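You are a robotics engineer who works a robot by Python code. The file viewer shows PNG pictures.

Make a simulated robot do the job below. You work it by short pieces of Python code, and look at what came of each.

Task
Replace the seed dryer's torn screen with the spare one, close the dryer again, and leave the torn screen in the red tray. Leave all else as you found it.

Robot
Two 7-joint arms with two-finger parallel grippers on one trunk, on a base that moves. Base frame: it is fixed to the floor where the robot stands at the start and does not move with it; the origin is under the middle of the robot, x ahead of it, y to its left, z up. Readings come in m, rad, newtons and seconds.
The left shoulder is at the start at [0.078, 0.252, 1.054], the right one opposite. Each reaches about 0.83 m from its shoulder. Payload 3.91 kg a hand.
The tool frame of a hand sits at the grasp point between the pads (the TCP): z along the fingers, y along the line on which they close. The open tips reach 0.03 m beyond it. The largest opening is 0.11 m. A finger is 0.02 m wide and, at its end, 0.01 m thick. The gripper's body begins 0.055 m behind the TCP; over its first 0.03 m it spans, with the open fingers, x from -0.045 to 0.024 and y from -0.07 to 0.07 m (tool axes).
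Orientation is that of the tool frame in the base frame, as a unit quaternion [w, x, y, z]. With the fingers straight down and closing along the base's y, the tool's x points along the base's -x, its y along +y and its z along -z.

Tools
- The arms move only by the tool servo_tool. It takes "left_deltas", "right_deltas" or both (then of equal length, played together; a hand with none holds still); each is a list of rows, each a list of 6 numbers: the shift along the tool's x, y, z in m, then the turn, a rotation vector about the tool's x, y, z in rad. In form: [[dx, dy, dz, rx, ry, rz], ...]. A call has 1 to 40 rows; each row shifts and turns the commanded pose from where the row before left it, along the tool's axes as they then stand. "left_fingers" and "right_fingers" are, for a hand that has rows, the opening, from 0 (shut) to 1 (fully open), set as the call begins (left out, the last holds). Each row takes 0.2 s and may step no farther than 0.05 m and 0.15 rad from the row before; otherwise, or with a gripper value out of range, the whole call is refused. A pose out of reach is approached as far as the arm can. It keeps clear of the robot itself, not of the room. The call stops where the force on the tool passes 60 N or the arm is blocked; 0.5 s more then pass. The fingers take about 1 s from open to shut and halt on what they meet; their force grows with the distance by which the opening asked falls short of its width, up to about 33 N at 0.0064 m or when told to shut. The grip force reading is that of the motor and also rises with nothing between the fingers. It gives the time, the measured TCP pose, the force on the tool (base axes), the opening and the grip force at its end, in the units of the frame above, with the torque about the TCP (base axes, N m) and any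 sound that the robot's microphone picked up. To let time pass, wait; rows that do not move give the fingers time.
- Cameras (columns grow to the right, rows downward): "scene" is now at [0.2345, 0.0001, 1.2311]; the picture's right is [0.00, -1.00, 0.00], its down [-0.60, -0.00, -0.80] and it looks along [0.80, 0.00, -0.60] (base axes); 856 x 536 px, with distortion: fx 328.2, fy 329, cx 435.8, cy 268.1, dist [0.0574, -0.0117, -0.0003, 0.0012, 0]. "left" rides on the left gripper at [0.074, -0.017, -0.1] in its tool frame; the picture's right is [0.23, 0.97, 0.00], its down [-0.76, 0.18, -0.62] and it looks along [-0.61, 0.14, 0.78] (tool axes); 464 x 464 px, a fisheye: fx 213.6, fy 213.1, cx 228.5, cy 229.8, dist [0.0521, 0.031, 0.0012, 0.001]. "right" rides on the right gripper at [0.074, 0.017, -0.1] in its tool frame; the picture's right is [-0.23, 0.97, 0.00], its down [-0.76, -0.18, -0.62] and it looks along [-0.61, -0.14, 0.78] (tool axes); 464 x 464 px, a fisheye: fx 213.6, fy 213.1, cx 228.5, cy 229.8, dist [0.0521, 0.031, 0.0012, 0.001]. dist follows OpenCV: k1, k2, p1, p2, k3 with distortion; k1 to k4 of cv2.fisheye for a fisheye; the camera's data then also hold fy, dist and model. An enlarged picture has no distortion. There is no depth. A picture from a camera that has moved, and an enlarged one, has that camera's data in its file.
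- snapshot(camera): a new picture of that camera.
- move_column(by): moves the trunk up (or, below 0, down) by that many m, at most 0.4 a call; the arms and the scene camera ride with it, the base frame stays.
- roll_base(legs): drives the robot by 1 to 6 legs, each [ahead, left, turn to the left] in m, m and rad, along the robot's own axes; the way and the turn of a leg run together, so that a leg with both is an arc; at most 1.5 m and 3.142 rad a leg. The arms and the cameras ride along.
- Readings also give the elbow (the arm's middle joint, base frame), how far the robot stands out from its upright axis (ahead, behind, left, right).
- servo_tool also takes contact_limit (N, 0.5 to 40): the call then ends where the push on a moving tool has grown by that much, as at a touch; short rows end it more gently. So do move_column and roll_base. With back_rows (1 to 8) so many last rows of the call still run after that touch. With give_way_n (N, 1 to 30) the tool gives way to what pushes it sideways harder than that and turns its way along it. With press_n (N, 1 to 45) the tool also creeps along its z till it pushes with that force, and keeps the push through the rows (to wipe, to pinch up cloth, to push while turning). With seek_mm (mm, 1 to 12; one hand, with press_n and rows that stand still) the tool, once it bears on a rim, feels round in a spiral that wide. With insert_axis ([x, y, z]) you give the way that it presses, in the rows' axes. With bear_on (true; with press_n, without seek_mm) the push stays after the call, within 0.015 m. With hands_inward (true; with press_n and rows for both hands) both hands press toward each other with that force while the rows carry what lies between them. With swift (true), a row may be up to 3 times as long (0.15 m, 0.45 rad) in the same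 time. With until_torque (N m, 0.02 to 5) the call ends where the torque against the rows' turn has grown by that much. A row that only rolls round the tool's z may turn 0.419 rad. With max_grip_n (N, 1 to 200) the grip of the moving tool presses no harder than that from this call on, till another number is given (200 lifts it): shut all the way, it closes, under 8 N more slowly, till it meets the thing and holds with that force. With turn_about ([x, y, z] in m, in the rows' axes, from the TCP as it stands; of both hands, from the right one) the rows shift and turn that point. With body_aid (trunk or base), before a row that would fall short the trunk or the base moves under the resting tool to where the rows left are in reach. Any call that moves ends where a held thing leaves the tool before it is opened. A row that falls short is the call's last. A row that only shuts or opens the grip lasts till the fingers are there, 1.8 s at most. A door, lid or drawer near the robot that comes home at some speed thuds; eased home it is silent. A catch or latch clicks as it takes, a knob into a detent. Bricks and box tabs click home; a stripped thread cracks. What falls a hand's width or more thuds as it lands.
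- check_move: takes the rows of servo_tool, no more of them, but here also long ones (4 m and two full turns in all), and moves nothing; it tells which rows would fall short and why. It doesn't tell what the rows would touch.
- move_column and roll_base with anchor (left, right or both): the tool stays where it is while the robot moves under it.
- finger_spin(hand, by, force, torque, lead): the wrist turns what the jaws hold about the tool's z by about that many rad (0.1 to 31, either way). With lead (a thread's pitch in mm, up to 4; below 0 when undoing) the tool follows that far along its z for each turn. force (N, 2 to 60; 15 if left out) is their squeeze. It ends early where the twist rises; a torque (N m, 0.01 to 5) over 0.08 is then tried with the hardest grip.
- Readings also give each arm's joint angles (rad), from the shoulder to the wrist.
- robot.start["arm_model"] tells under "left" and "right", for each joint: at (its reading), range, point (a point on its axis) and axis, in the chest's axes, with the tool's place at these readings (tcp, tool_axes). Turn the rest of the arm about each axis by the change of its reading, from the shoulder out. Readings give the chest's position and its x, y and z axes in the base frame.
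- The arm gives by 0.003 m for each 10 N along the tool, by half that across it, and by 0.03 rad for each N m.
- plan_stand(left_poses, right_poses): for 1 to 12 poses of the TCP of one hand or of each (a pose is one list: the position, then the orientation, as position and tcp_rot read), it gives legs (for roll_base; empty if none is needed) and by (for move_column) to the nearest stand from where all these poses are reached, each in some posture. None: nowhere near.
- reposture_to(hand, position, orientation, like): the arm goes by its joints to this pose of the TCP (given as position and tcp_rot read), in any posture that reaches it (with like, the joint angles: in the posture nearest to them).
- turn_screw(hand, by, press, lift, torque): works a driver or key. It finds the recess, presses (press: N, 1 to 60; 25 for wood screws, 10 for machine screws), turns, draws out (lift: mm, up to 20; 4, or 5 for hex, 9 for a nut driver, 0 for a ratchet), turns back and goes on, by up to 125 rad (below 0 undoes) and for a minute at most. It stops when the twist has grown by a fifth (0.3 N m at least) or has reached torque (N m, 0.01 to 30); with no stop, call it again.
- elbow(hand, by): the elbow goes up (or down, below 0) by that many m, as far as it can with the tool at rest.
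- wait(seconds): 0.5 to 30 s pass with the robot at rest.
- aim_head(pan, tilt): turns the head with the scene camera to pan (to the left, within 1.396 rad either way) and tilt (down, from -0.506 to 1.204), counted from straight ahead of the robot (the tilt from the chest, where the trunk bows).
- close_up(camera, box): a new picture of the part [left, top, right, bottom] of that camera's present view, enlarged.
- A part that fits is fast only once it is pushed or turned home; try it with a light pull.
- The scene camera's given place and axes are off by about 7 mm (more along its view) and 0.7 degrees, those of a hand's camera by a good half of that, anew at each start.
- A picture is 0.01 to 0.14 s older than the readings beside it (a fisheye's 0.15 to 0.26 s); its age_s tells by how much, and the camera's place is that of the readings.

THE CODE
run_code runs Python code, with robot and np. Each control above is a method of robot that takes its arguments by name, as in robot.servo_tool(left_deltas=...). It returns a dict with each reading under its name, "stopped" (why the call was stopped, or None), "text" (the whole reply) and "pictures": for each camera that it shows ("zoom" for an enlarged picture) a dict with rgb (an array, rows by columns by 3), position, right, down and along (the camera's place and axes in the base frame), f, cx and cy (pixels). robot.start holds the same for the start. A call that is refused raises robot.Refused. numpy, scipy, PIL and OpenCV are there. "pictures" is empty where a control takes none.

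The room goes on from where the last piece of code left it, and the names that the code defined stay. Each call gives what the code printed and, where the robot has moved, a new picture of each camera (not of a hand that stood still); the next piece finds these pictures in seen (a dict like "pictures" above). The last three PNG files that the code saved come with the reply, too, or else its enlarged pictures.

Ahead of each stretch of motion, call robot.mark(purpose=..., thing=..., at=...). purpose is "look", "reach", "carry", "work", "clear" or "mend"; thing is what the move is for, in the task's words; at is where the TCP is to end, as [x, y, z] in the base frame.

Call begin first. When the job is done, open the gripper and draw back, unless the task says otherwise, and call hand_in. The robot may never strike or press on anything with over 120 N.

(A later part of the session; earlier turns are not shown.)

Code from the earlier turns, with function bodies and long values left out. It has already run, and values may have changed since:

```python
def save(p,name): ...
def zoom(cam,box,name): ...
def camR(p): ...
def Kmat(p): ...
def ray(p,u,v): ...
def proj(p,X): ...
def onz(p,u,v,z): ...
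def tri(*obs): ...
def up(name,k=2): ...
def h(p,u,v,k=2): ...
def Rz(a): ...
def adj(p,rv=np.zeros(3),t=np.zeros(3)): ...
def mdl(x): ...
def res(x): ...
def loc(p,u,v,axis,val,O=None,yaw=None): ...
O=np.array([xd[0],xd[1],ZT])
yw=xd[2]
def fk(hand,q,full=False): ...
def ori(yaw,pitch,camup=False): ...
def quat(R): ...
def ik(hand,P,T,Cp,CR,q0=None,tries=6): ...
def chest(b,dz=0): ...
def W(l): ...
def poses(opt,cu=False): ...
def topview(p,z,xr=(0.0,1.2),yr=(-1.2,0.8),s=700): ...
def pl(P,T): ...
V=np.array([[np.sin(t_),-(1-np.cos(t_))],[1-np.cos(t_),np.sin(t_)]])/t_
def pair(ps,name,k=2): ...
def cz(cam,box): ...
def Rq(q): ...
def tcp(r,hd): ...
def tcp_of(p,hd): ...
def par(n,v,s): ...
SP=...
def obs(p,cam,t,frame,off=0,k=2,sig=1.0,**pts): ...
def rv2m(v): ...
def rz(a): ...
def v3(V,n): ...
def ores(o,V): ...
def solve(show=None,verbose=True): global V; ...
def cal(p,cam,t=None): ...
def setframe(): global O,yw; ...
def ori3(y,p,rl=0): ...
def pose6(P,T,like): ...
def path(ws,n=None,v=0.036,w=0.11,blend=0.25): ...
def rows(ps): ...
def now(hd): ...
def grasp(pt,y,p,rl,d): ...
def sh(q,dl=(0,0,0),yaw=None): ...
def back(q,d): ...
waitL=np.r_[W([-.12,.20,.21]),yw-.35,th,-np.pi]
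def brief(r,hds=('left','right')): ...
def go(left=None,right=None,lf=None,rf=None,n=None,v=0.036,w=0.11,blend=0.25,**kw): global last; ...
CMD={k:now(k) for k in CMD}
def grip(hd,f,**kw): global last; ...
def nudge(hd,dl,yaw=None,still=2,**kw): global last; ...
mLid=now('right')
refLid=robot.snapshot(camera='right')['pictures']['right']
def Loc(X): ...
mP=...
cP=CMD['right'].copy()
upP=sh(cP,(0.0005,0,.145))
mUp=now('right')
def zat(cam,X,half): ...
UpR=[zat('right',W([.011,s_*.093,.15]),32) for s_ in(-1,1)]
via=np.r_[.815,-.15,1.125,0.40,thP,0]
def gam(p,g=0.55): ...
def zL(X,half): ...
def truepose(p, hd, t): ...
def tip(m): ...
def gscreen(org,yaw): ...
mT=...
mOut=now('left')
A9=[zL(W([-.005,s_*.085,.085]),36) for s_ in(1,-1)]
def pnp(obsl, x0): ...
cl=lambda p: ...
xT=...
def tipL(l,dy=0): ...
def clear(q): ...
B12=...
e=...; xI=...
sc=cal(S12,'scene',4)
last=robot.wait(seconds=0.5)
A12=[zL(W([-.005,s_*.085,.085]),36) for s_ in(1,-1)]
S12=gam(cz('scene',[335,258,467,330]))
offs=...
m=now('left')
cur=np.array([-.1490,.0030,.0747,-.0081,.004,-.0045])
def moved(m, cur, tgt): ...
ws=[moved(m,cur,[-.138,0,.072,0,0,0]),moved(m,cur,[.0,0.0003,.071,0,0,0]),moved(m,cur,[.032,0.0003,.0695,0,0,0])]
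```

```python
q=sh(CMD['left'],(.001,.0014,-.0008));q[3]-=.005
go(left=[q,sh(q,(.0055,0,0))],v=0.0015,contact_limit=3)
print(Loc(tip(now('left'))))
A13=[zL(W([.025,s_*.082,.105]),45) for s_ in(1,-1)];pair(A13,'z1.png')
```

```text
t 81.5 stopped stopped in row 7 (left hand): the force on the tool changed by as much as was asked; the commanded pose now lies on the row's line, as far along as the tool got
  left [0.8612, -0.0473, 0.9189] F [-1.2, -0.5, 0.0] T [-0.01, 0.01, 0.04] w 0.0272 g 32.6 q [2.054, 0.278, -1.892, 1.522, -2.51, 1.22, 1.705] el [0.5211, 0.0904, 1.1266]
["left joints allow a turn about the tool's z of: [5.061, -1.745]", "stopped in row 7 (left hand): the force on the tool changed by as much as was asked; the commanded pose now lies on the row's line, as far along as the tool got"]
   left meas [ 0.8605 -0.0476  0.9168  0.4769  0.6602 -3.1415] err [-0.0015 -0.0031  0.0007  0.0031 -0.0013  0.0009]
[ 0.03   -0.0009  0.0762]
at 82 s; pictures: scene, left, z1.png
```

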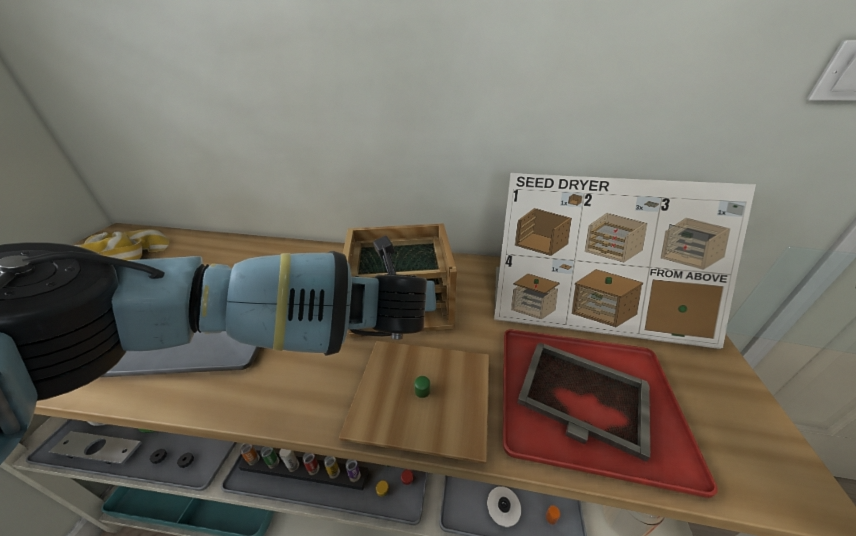

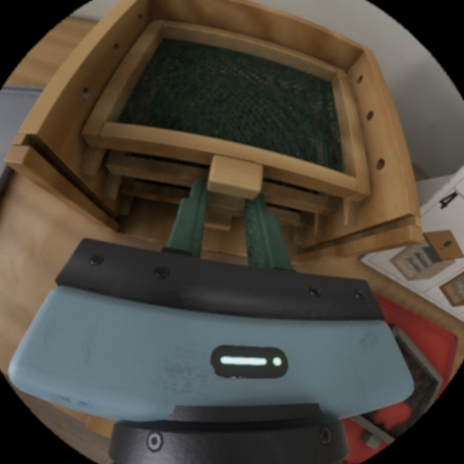

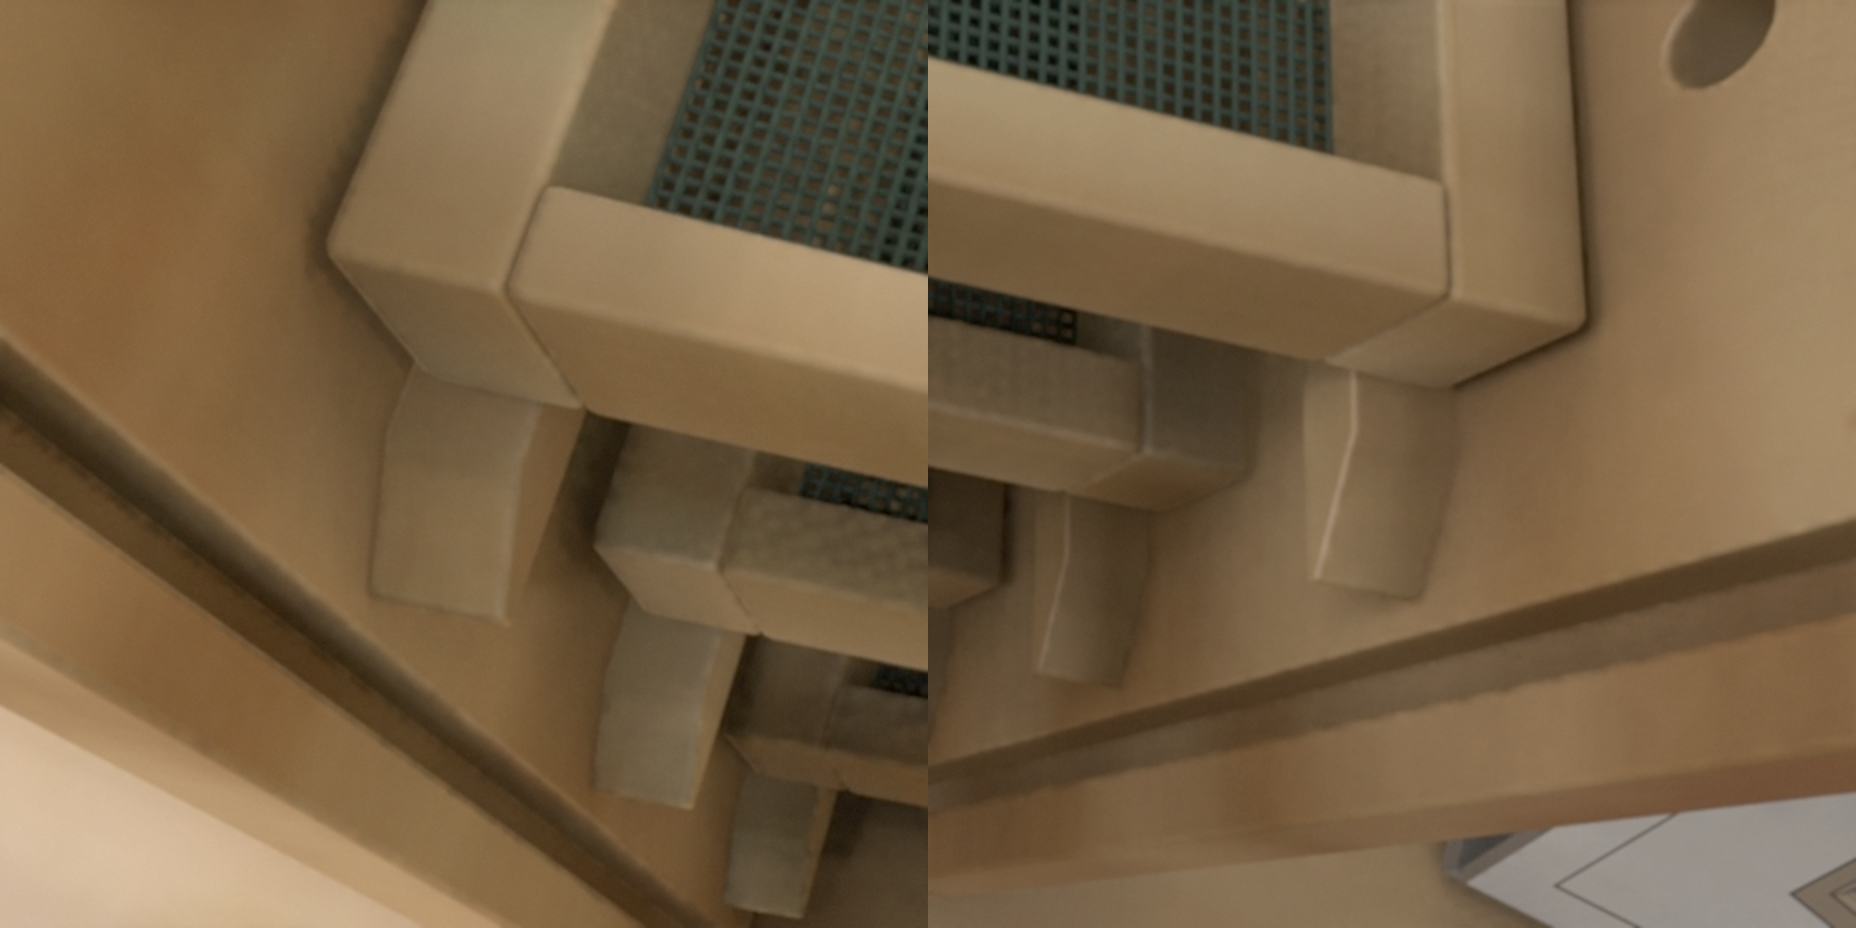

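```python
print([loc(*h(cl(A13[i]),u-928*i,v),2,z,O,yw) for i,u,v,z in ((0,722,570,V['f2z']+.001),(1,1146,452,V['f2z']+.001),(0,505,290,V['f3z']),(1,1450,297,V['f3z']))])
robot.mark(purpose='clear',thing='spare screen',at=waitL[:3].tolist())
nudge('left',(0,0,-.001),still=1,left_fingers=0.45)
c0=CMD['left'].copy()
go(left=[sh(c0,(-.075,0,.012)),waitL],v=0.028,blend=0.3)
S14=gam(cz('scene',[335,240,467,340]),.65);pair([S14],'z1.png')
```

```text
[array([0.0359, 0.0785, 0.0818]), array([ 0.0357, -0.0812,  0.0818]), array([0.0347, 0.0799, 0.1208]), array([ 0.0343, -0.0788,  0.1208])]
t 82.2 stopped None
  left [0.8611, -0.046, 0.9157] F [0.0, -0.5, 0.6] T [0.02, 0.02, -0.01] w 0.0498 g 0.0 q [2.053, 0.279, -1.894, 1.52, -2.513, 1.216, 1.705] el [0.519, 0.0906, 1.1271]
["left joints allow a turn about the tool's z of: [5.061, -1.745]"]
   meas [ 0.8613 -0.0456  0.9157  0.4795  0.6583 -3.1399] err [ 0.0008  0.002  -0.0001  0.0026 -0.0019  0.0016]
t 85.2 stopped None
  left [0.6582, 0.0762, 1.0294] F [-0.2, 0.4, -0.3] T [0.01, 0.01, -0.02] w 0.0498 g 0.1 q [2.409, 1.178, -1.922, 2.318, -2.264, 0.984, 1.161] el [0.2696, 0.2482, 1.1794]
["left joints allow a turn about the tool's z of: [4.363, -1.92]"]
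   left meas [ 0.6562  0.074   1.0288  0.1154  0.694  -3.141 ] err [-0.0015 -0.0013 -0.0006 -0.0066 -0.0041  0.0006]
at 85 s; pictures: scene, left, z1.png
```

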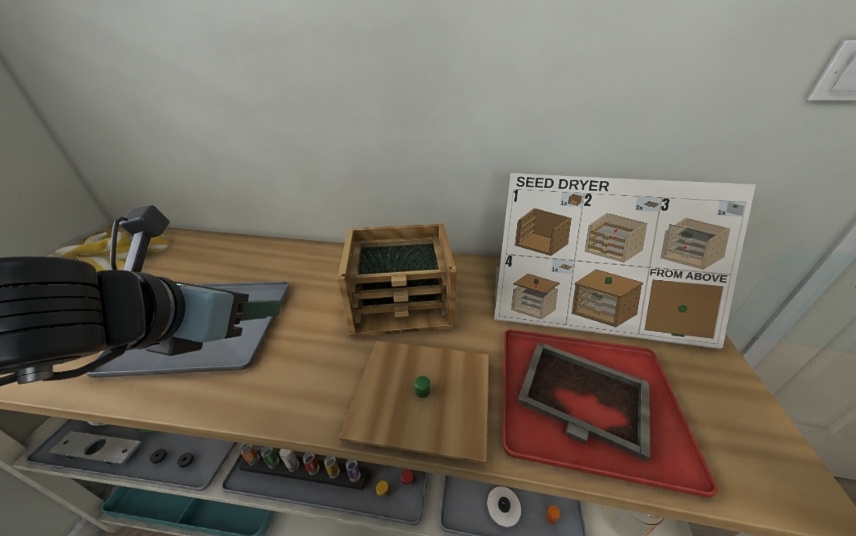

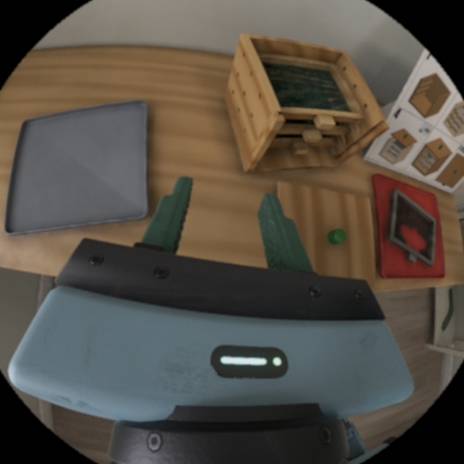

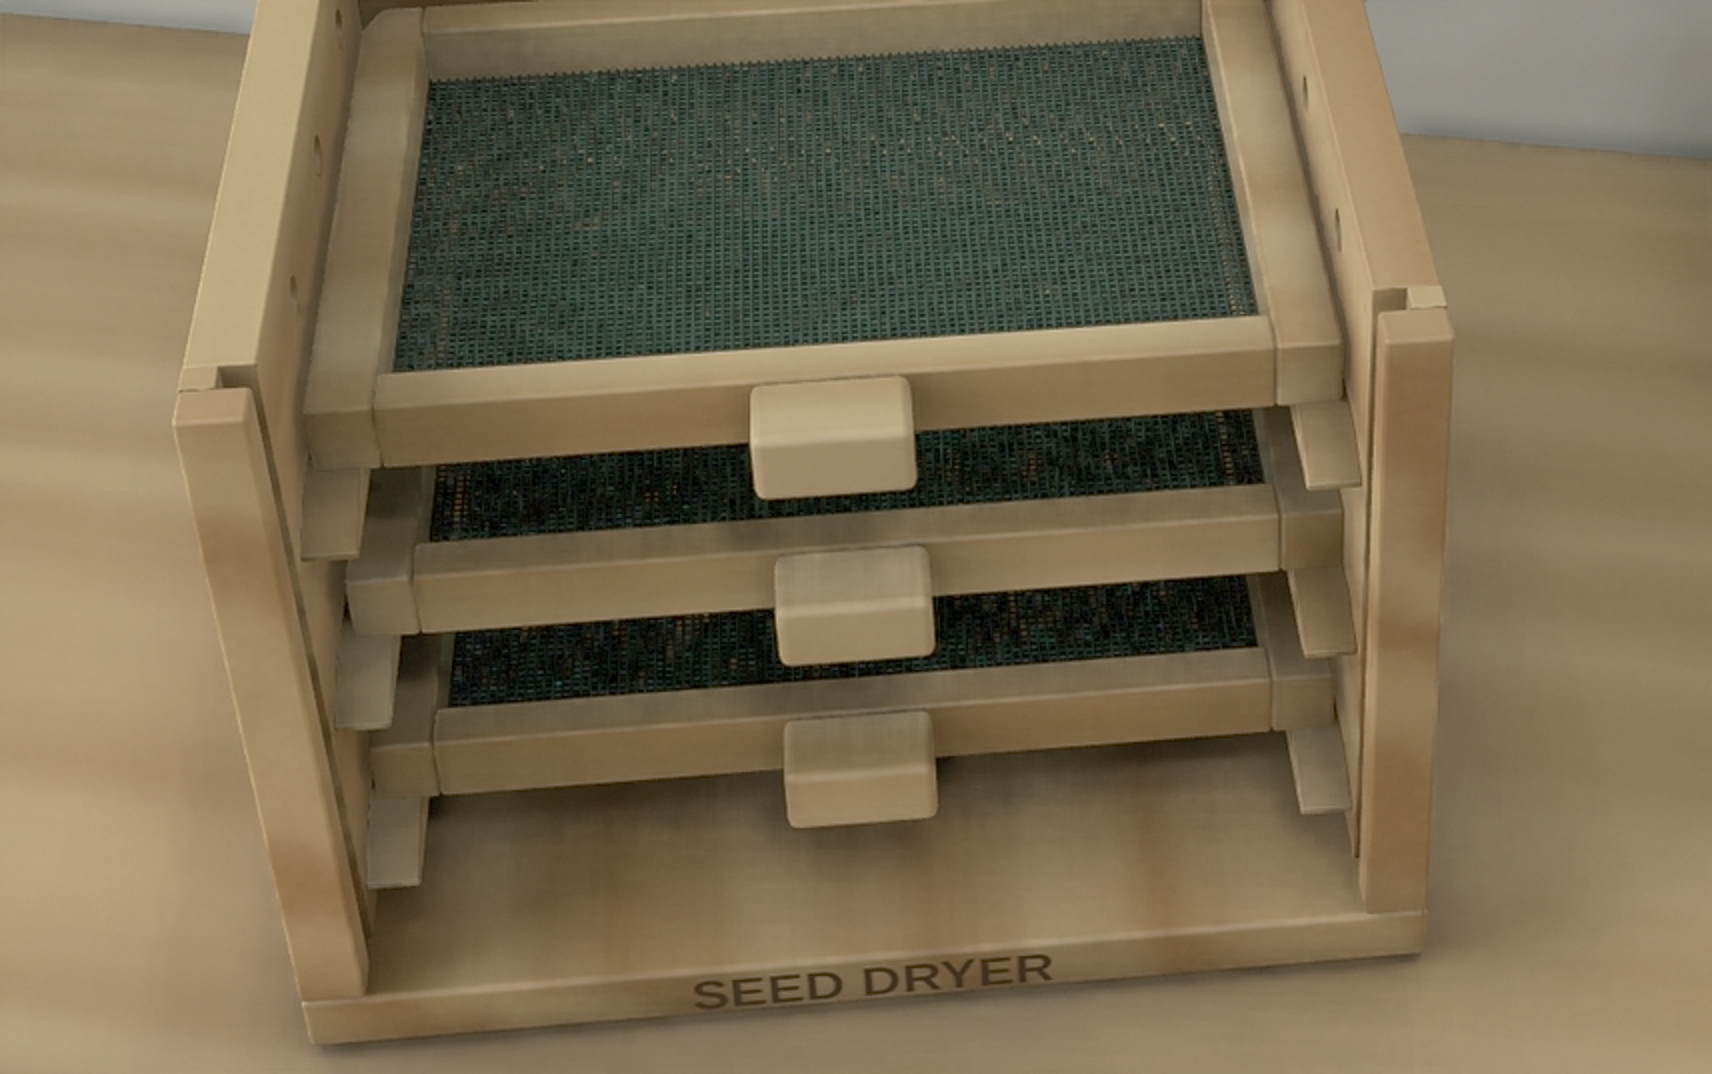

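```python
m=now('right');d=m-np.array([0.8511,-0.6189,1.1107,0.098,0.5227,0.0009]);print(d)
CMD['right'][:3]+=d[:3]
robot.mark(purpose='carry',thing='seed dryer front pane',at=cP[:3].tolist())
go(right=[via,sh(upP,(-.004,-.003,.02)),upP])
last=robot.wait(seconds=0.5);print(now('right')-mUp)
def paneviews():
    global UR,UL,US
    UR=[gam(zat('right',W([.011,s_*.093,.15]),32),.75) for s_ in(-1,1)];pair(UR,'z1.png')
    UL=[gam(zat('left',W([.011,s_*.093,.15]),20),.75) for s_ in(1,-1)];pair(UL,'z2.png')
    US=[gam(zat('scene',W([.011,s_*.093,.15]),30),.75) for s_ in(1,-1)];pair(US,'z3.png',1)
paneviews()
```

```text
[-0.002  -0.      0.0003  0.0008 -0.002   0.0004]
t 89.4 stopped None
  right [0.8369, -0.0581, 1.1021] F [-0.6, 0.7, -1.2] T [0.0, 0.07, 0.05] w 0.0394 g 33.8 q [2.227, 0.086, -1.611, 1.489, -2.417, 1.312, -1.714] el [0.7184, -0.4431, 1.1942]
["right joints allow a turn about the tool's z of: [5.061, -1.745]"]
   right meas [ 0.8359 -0.0589  1.1013  0.4716  0.5219  0.0004] err [ 0.0029  0.0012  0.0004  0.002  -0.0017  0.0004]
[ 0.0019  0.0021 -0.0006  0.0036 -0.0047  0.005 ]
at 90 s; pictures: scene, right, z1.png, z2.png, z3.png
```

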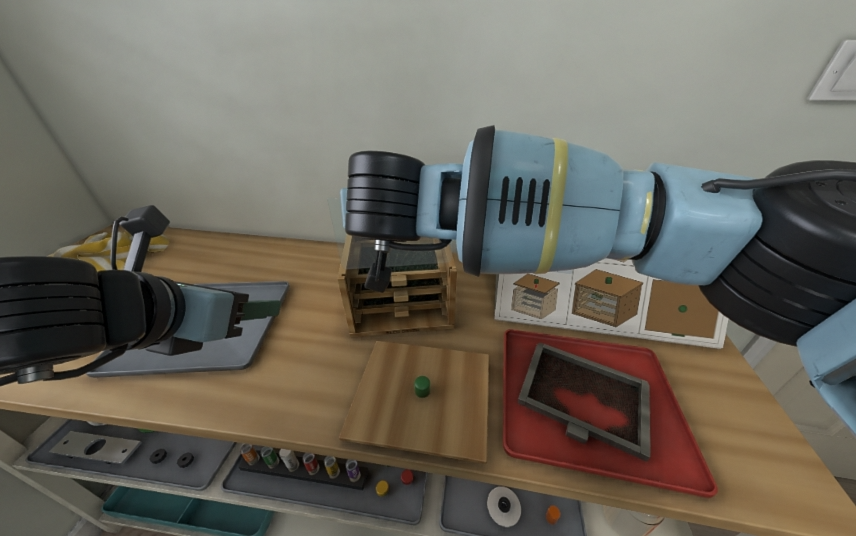

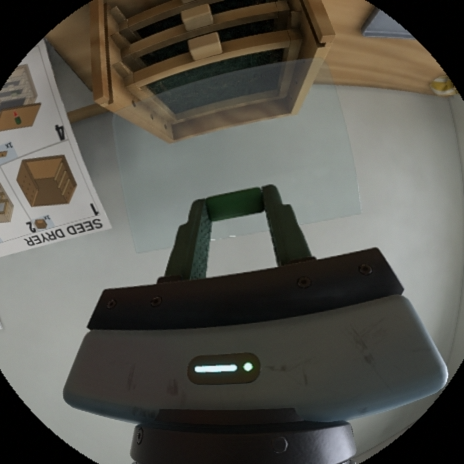

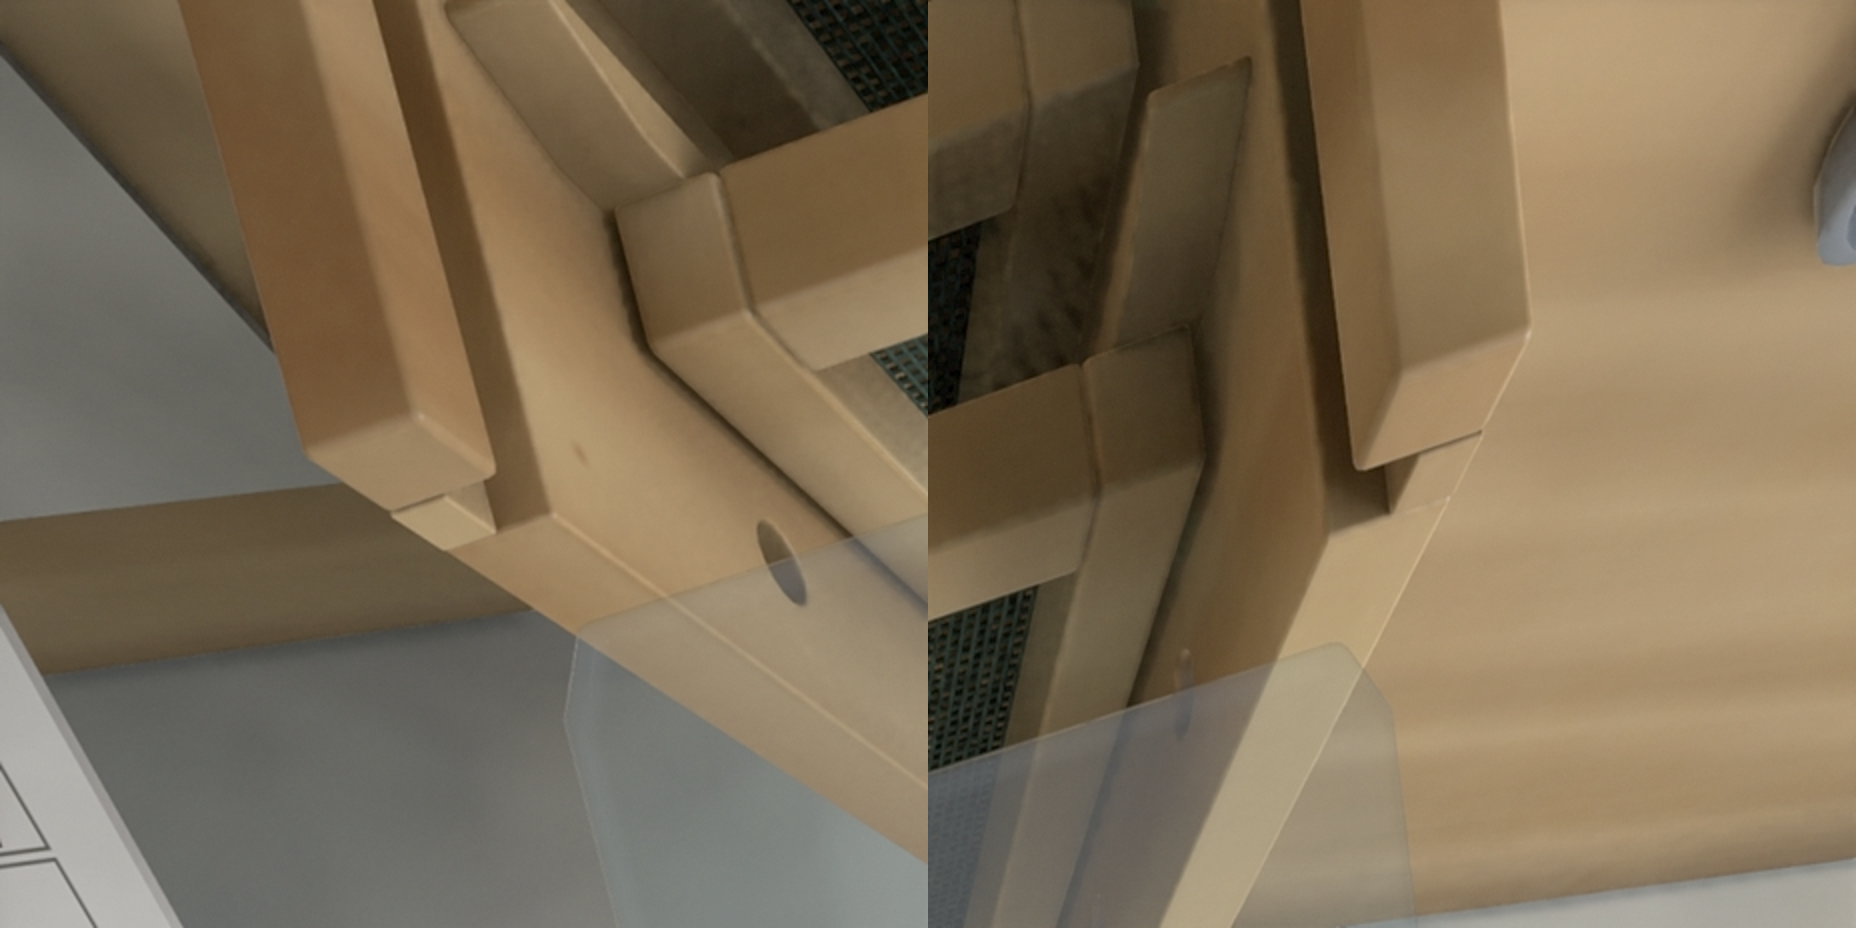

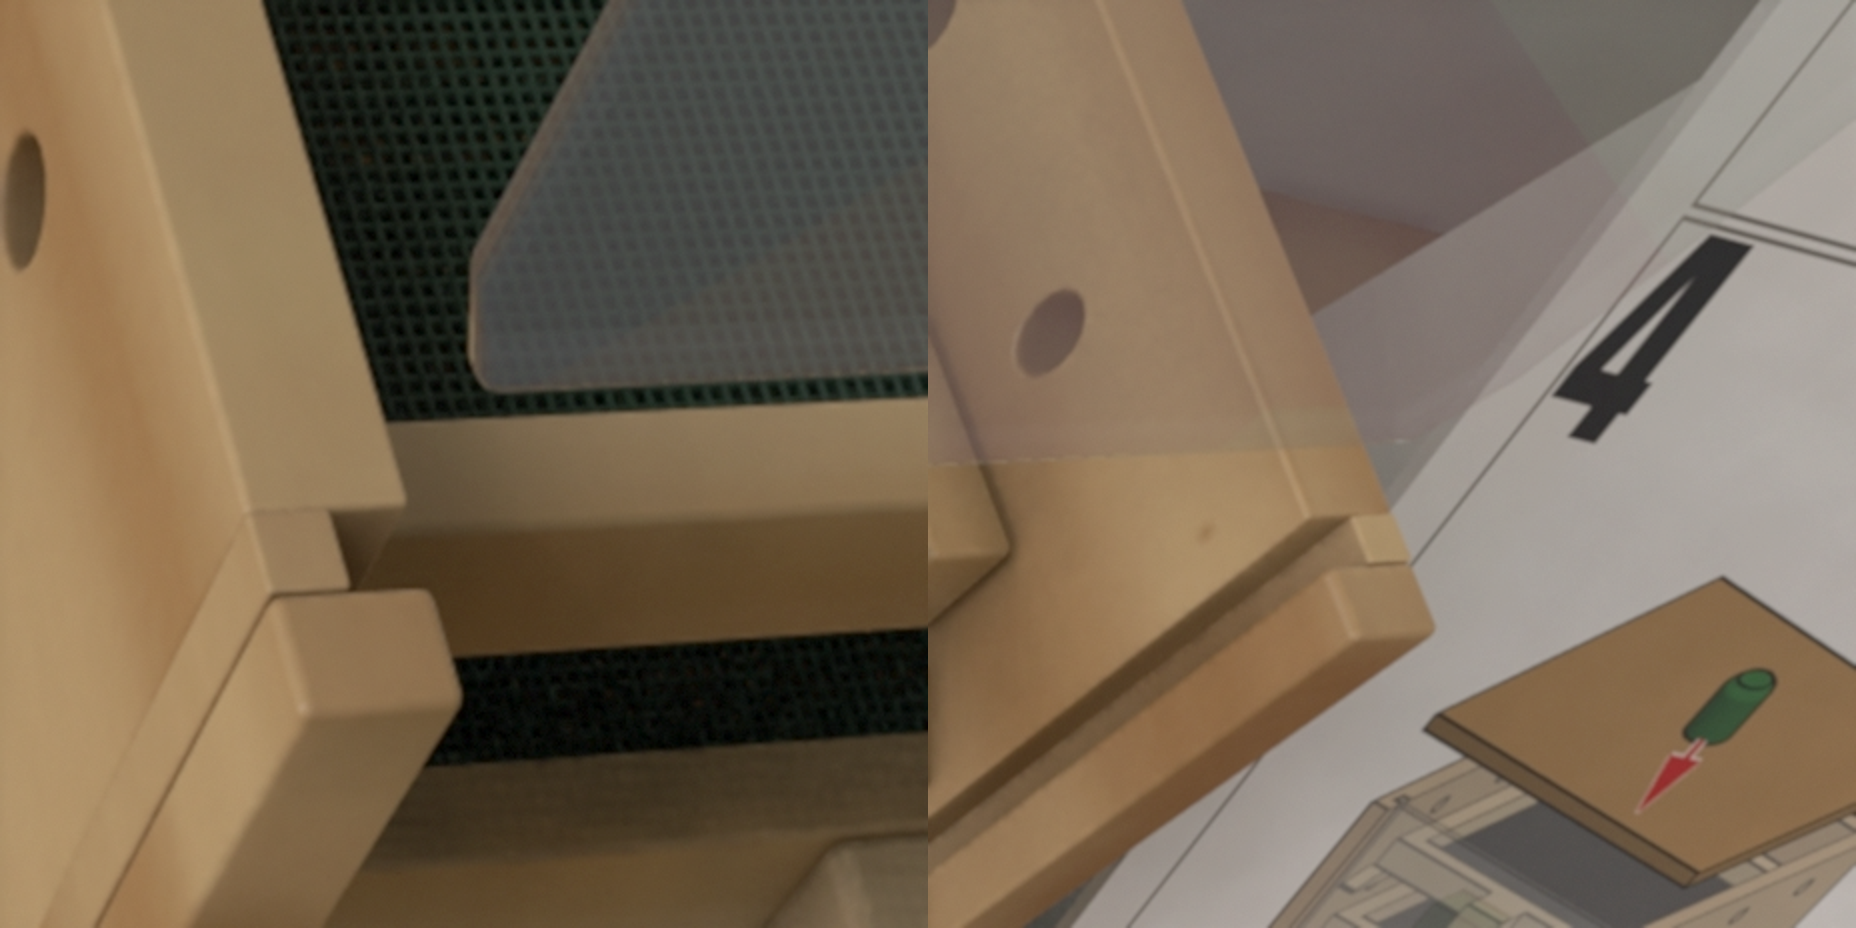

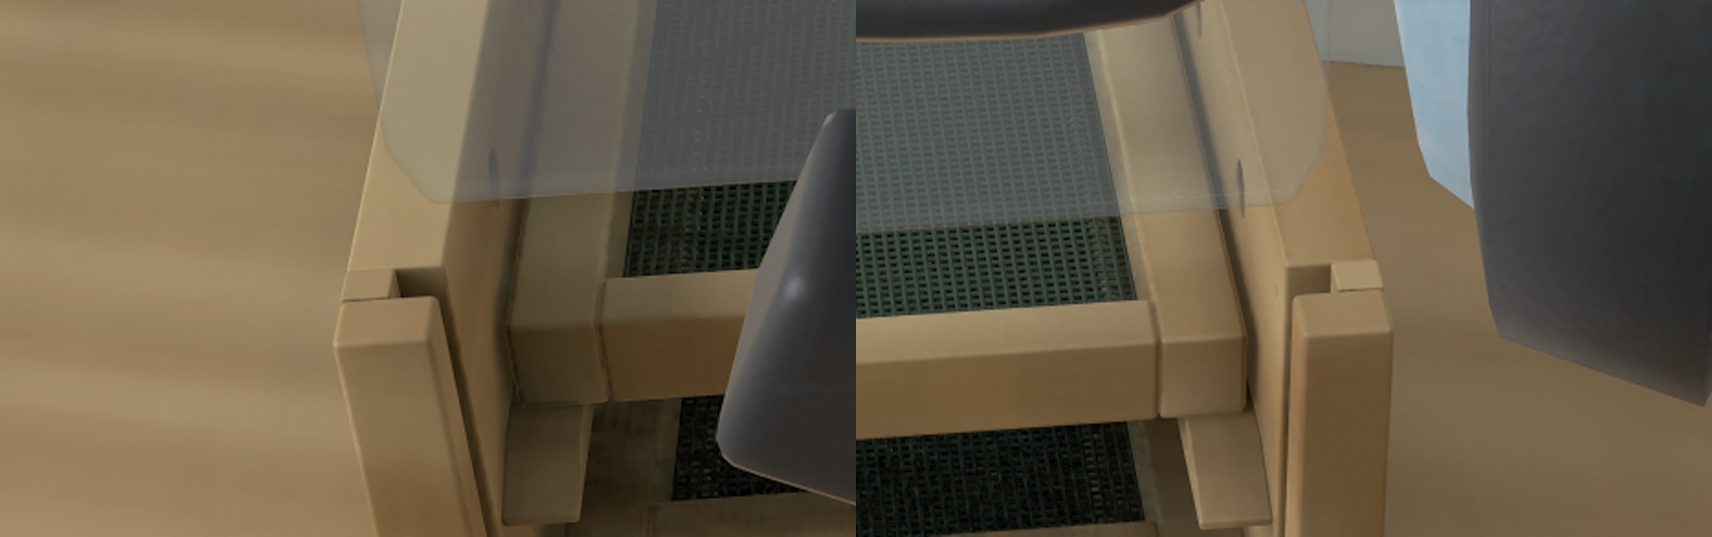

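```python
def rel(p,cam,off,k,refname,ref,pt):
    q=cal(p,cam);e=proj(q,W(eval(SP[refname],{},V)))[0];d=(np.array(pt)-np.array(ref))/k
    return (q,*(e+d))
XL,e1=tri(rel(UR[1],'right',928,2,'gbL',(1391,514),(1343,641)),rel(UL[0],'left',0,2,'gbL',(329,510),(486,394)),rel(US[0],'scene',0,1,'gbL',(394,268),(435,205)))
XR,e2=tri(rel(UR[0],'right',0,2,'gbR',(497,533),(580,625)),rel(UL[1],'left',928,2,'gbR',(1349,516),(1407,444)),rel(US[1],'scene',856,1,'gbR',(1331,264),(1291,205)))
print(Loc(XL),e1,Loc(XR),e2)
m=now('right');T=ori3(*m[3:])
# where these corners would lie with the hand back at the pose of the grip
for X in (XL,XR): print(Loc(mP[:3]+ori3(*mP[3:])@(T.T@(X-m[:3]))))
print('tip now',Loc(tip(m)),'at grip',Loc(tip(mP)),m[3:]-mP[3:])
for p,q,a_,b_ in ((UpR[1],UR[1],(1340-928,623),(1343-928,641)),(UpR[0],UR[0],(531,614),(580,625))):
    print(camR(p).T@ray(*h(p,*a_))[1],camR(q).T@ray(*h(q,*b_))[1])
```

```text
[0.0139 0.0924 0.1571] [0.0004, 0.0002, 0.0004] [ 0.0145 -0.0932  0.1569] [0.0002, 0.0002, 0.0002]
[0.0107 0.0932 0.0118]
[ 0.0113 -0.0924  0.0122]
tip now [ 0.0052 -0.0001  0.2644] at grip [0.002  0.0011 0.1194] [ 0.0026 -0.0003  0.0041]
[ 0.3625 -0.6721  0.6456] [ 0.361  -0.6734  0.6451]
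[-0.4684 -0.4874  0.7369] [-0.4686 -0.4865  0.7374]
at 90 s; pictures: none, as the robot has not moved
```

```python
CMD['right']=m.copy()
cur=np.array([.0142,-.0004,.157,.001,-.014,.003])
robot.mark(purpose='work',thing='seed dryer front pane',at=cP[:3].tolist())
go(right=[moved(m,cur,[.0103,0,.1495,0,0,0])],v=0.004)
last=robot.wait(seconds=0.5)
paneviews()
```

```text
t 91.2 stopped None
  right [0.8336, -0.059, 1.0945] F [-0.8, -0.8, -1.2] T [-0.02, 0.05, 0.04] w 0.0394 g 33.2 q [2.218, 0.084, -1.618, 1.497, -2.417, 1.325, -1.696] el [0.7177, -0.4351, 1.1918]
["right joints allow a turn about the tool's z of: [5.061, -1.745]"]
   right meas [ 0.8327 -0.0602  1.0924  0.4621  0.532   0.002 ] err [-0.0009 -0.0008 -0.0021 -0.0054 -0.0043  0.0028]
at 92 s; pictures: scene, right, z1.png, z2.png, z3.png
```

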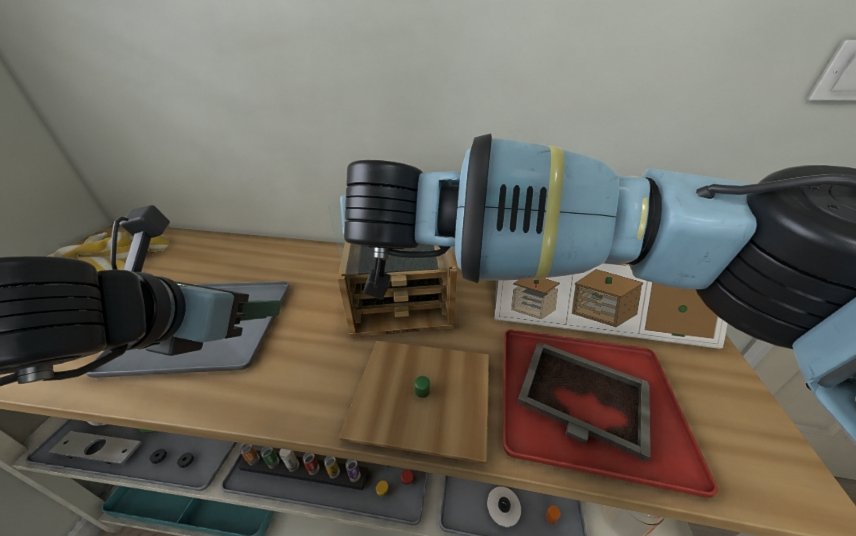

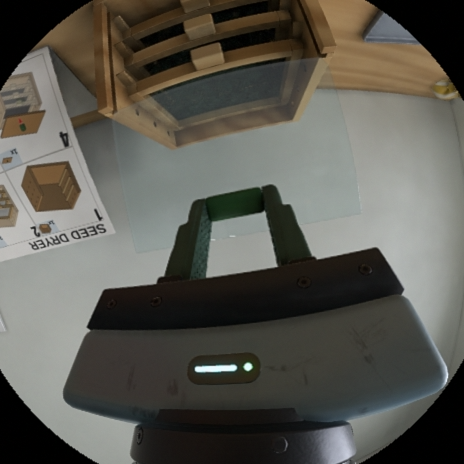

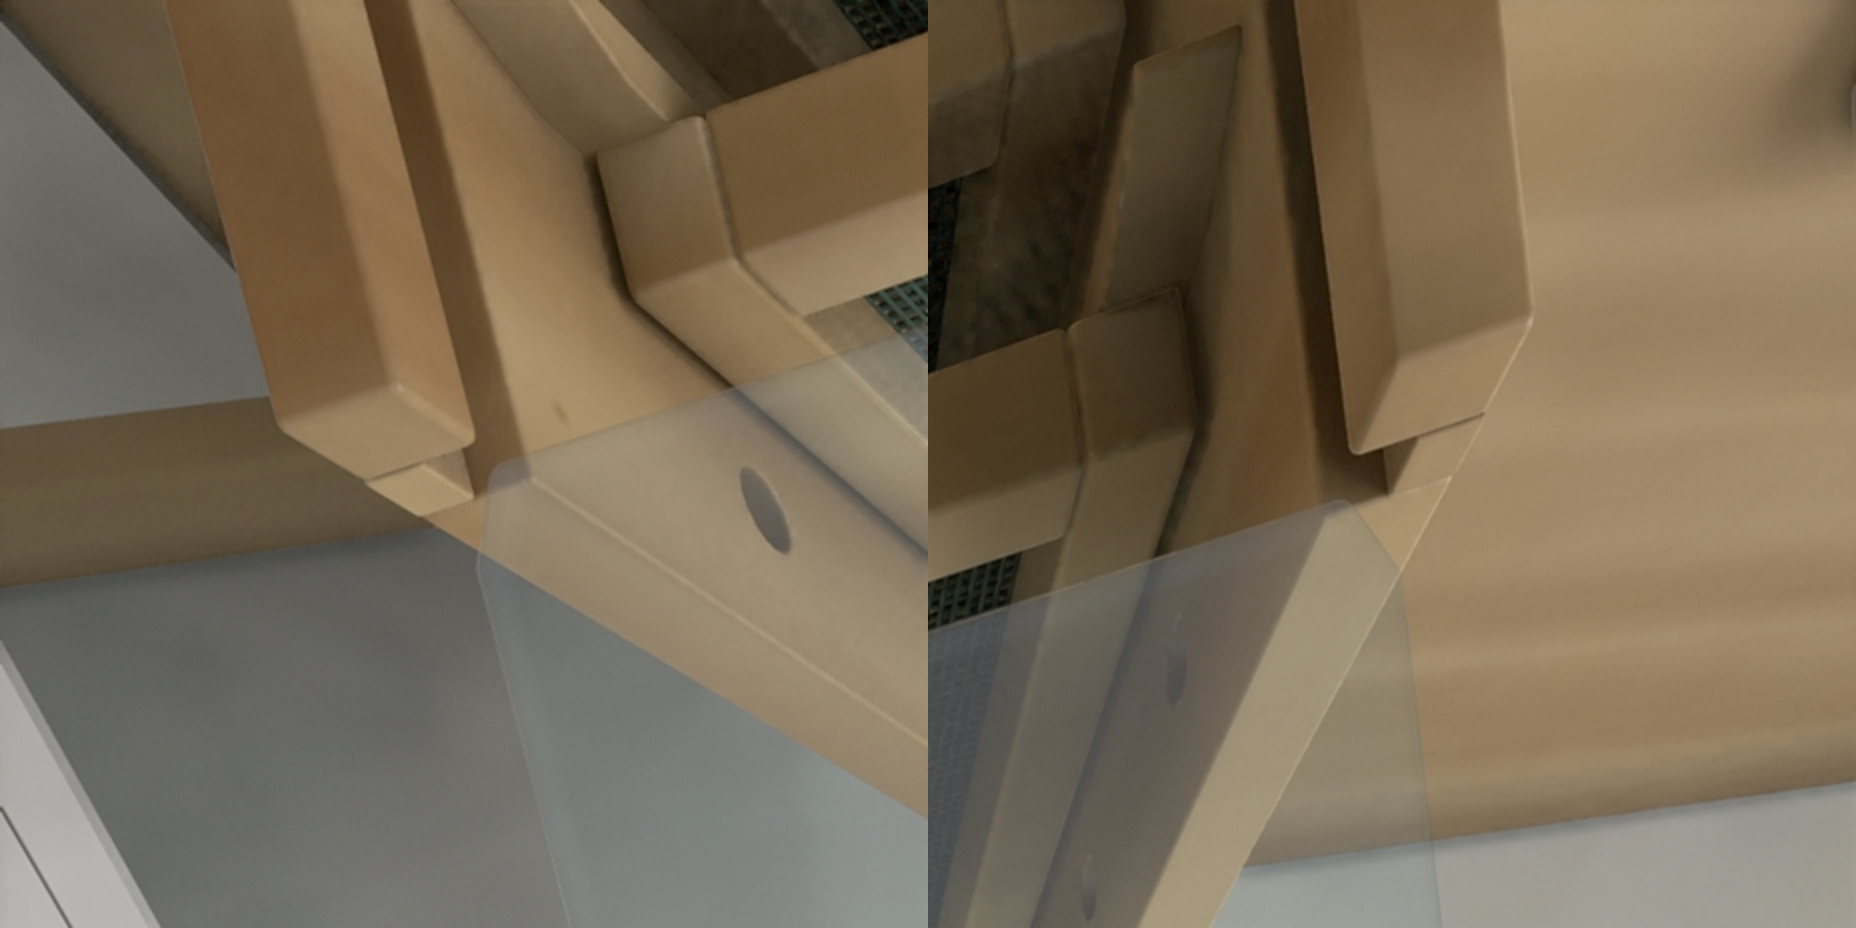

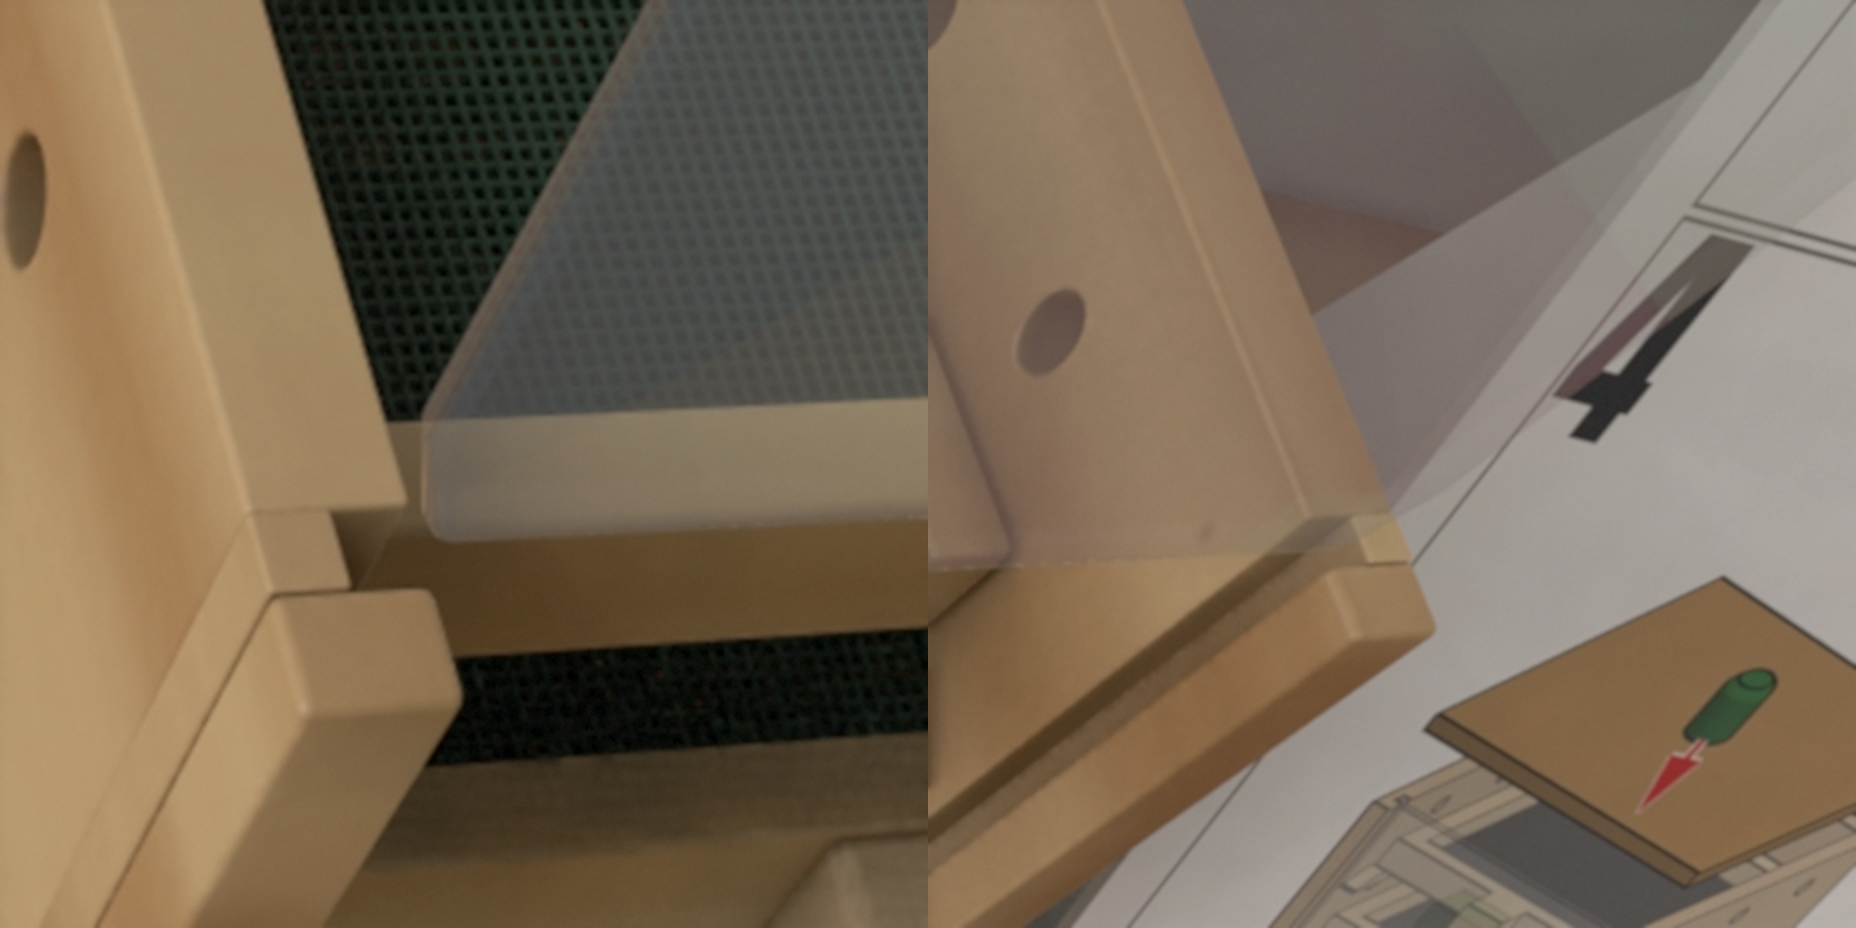

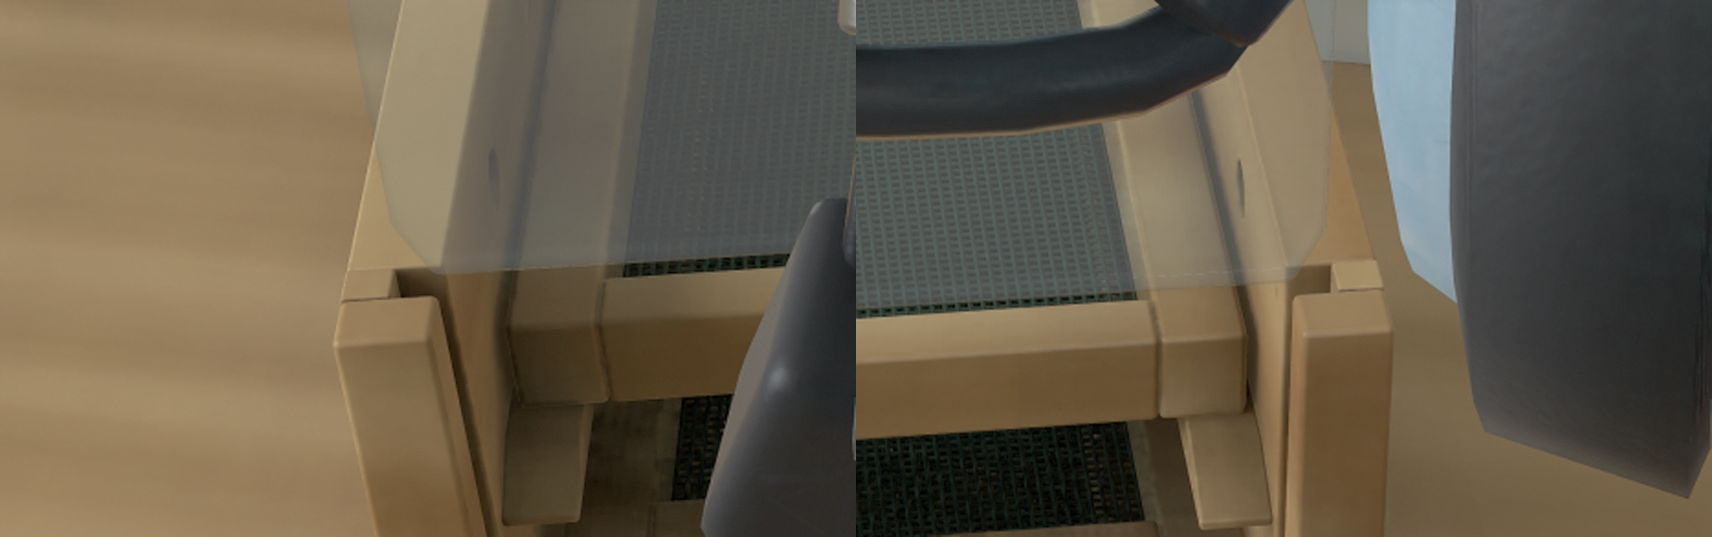

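```python
XL,e1=tri(rel(UR[1],'right',928,2,'gbL',(1390,494),(1342,498)),rel(UL[0],'left',0,2,'gbL',(329,510),(438,544)),rel(US[0],'scene',0,1,'gbL',(394,268),(439,276)))
XR,e2=tri(rel(UR[0],'right',0,2,'gbR',(475,499),(494,467)),rel(UL[1],'left',928,2,'gbR',(1349,516),(1325,551)),rel(US[1],'scene',856,1,'gbR',(1331,264),(1292,280)))
a_,b_=Loc(XL),Loc(XR);print(a_,e1,b_,e2)
mid=(a_+b_)/2;dyaw=(b_[0]-a_[0])/.185
assert abs(mid[0]-.0103)<.002 and abs(mid[1])<.002
c0=CMD['right'].copy()
q1=sh(c0,(.0103-mid[0],-mid[1],-.002));q1[3]-=dyaw*.7
q2=sh(q1,(0,0,-(mid[2]-V['tb'])-.001))
go(right=[q1,q2],v=0.006,contact_limit=4)
m=now('right');print('tip',Loc(tip(m)),'at grip',Loc(tip(mP)))
```

```text
[0.0105 0.0927 0.1486] [0.0002, 0.0001, 0.0001] [ 0.0104 -0.0931  0.1478] [0.0002, 0.0004, 0.0003]
t 98.7 stopped stopped in row 26 (right hand): the force on the tool changed by as much as was asked; the commanded pose now lies on the row's line, as far along as the tool got
  right [0.8343, -0.0592, 0.9579] F [-0.5, -0.2, -0.3] T [-0.03, -0.04, -0.02] w 0.0394 g 33.3 q [2.014, 0.065, -1.78, 1.478, -2.658, 1.239, -1.517] el [0.7173, -0.4302, 1.1195]
["right joints allow a turn about the tool's z of: [4.712, -1.92]", "stopped in row 26 (right hand): the force on the tool changed by as much as was asked; the commanded pose now lies on the row's line, as far along as the tool got"]
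   right meas [ 0.8339 -0.0604  0.9561  0.4635  0.53   -0.0006] err [ 0.0004 -0.0011  0.001  -0.0044 -0.0062  0.0001]
tip [ 0.0026 -0.0006  0.1187] at grip [0.002  0.0011 0.1194]
at 99 s; pictures: scene, right
```

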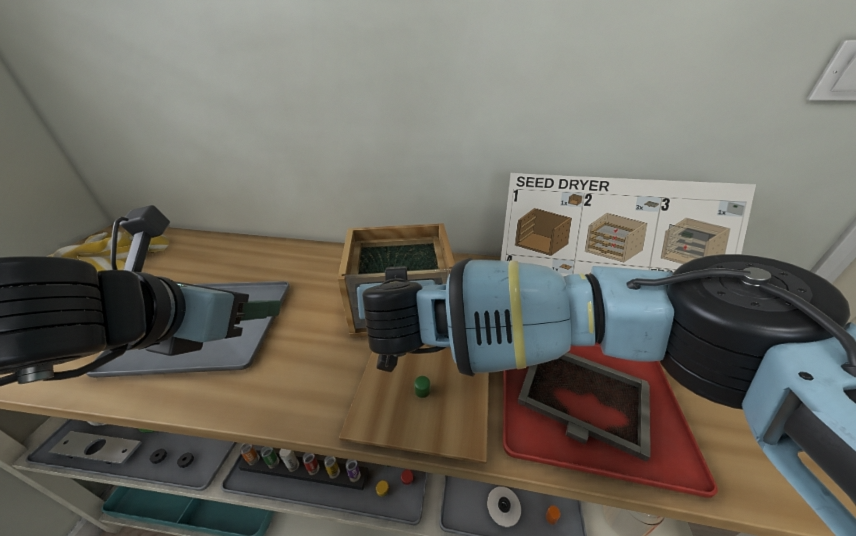

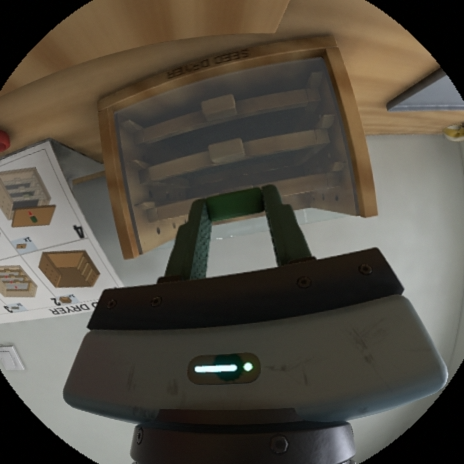

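```python
c0=CMD['right'].copy()
robot.mark(purpose='clear',thing='seed dryer front pane',at=sh(c0,(-.04,0,.003))[:3].tolist())
grip('right',0.6)
gl=sh(mLid,(0,0,.0005))
robot.mark(purpose='reach',thing='seed dryer lid',at=gl[:3].tolist())
go(right=[sh(c0,(-.045,0,.002)),sh(gl,(-.003,0,.045)),sh(gl,(-.002,0,.012))],v=0.024,blend=.45)
CMD['right']=now('right')
go(right=[gl],v=0.005,contact_limit=4)
pair([refLid,seen['right'] if 0 else robot.snapshot(camera='right')['pictures']['right']],'z1.png')
pair([gam(cz('scene',[328,215,470,340]),.8)],'z2.png')
```

```text
t 99.2 stopped None
  right [0.8344, -0.0592, 0.958] F [-0.7, 0.3, -0.5] T [0.03, 0.05, 0.03] w 0.0663 g 0.0 q [2.014, 0.065, -1.777, 1.477, -2.648, 1.236, -1.524] el [0.7188, -0.4303, 1.1213]
["right joints allow a turn about the tool's z of: [4.712, -1.92]"]
   meas [ 0.8333 -0.06    0.9555  0.4645  0.5396  0.0002] err [-0.0006  0.0004 -0.0006  0.001   0.0096  0.0008]
t 101.6 stopped None
  right [0.7239, -0.1447, 0.8803] F [0.1, 0.1, -0.1] T [0.0, 0.02, -0.02] w 0.0663 g 0.1 q [1.916, 0.187, -1.857, 1.93, -2.662, 1.508, -1.307] el [0.7258, -0.4727, 1.0818]
["right joints allow a turn about the tool's z of: [4.538, -2.269]"]
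   right meas [ 0.7229 -0.1463  0.8809  0.4426  0.7034 -0.0014] err [-0.0003  0.0008  0.0033 -0.007   0.0066 -0.0057]
t 103.3 stopped None
  right [0.725, -0.1441, 0.8631] F [0.4, 0.2, 0.5] T [0.01, 0.03, 0.03] w 0.0663 g 0.0 q [1.888, 0.187, -1.885, 1.908, -2.709, 1.477, -1.293] el [0.7248, -0.4726, 1.0707]
["right joints allow a turn about the tool's z of: [4.538, -2.269]"]
   right meas [ 0.7252 -0.1451  0.8634  0.4573  0.695   0.0059] err [ 0.0002  0.0011 -0.0023  0.0077 -0.0018  0.0016]
at 103 s; pictures: scene, right, z1.png, z2.png
```

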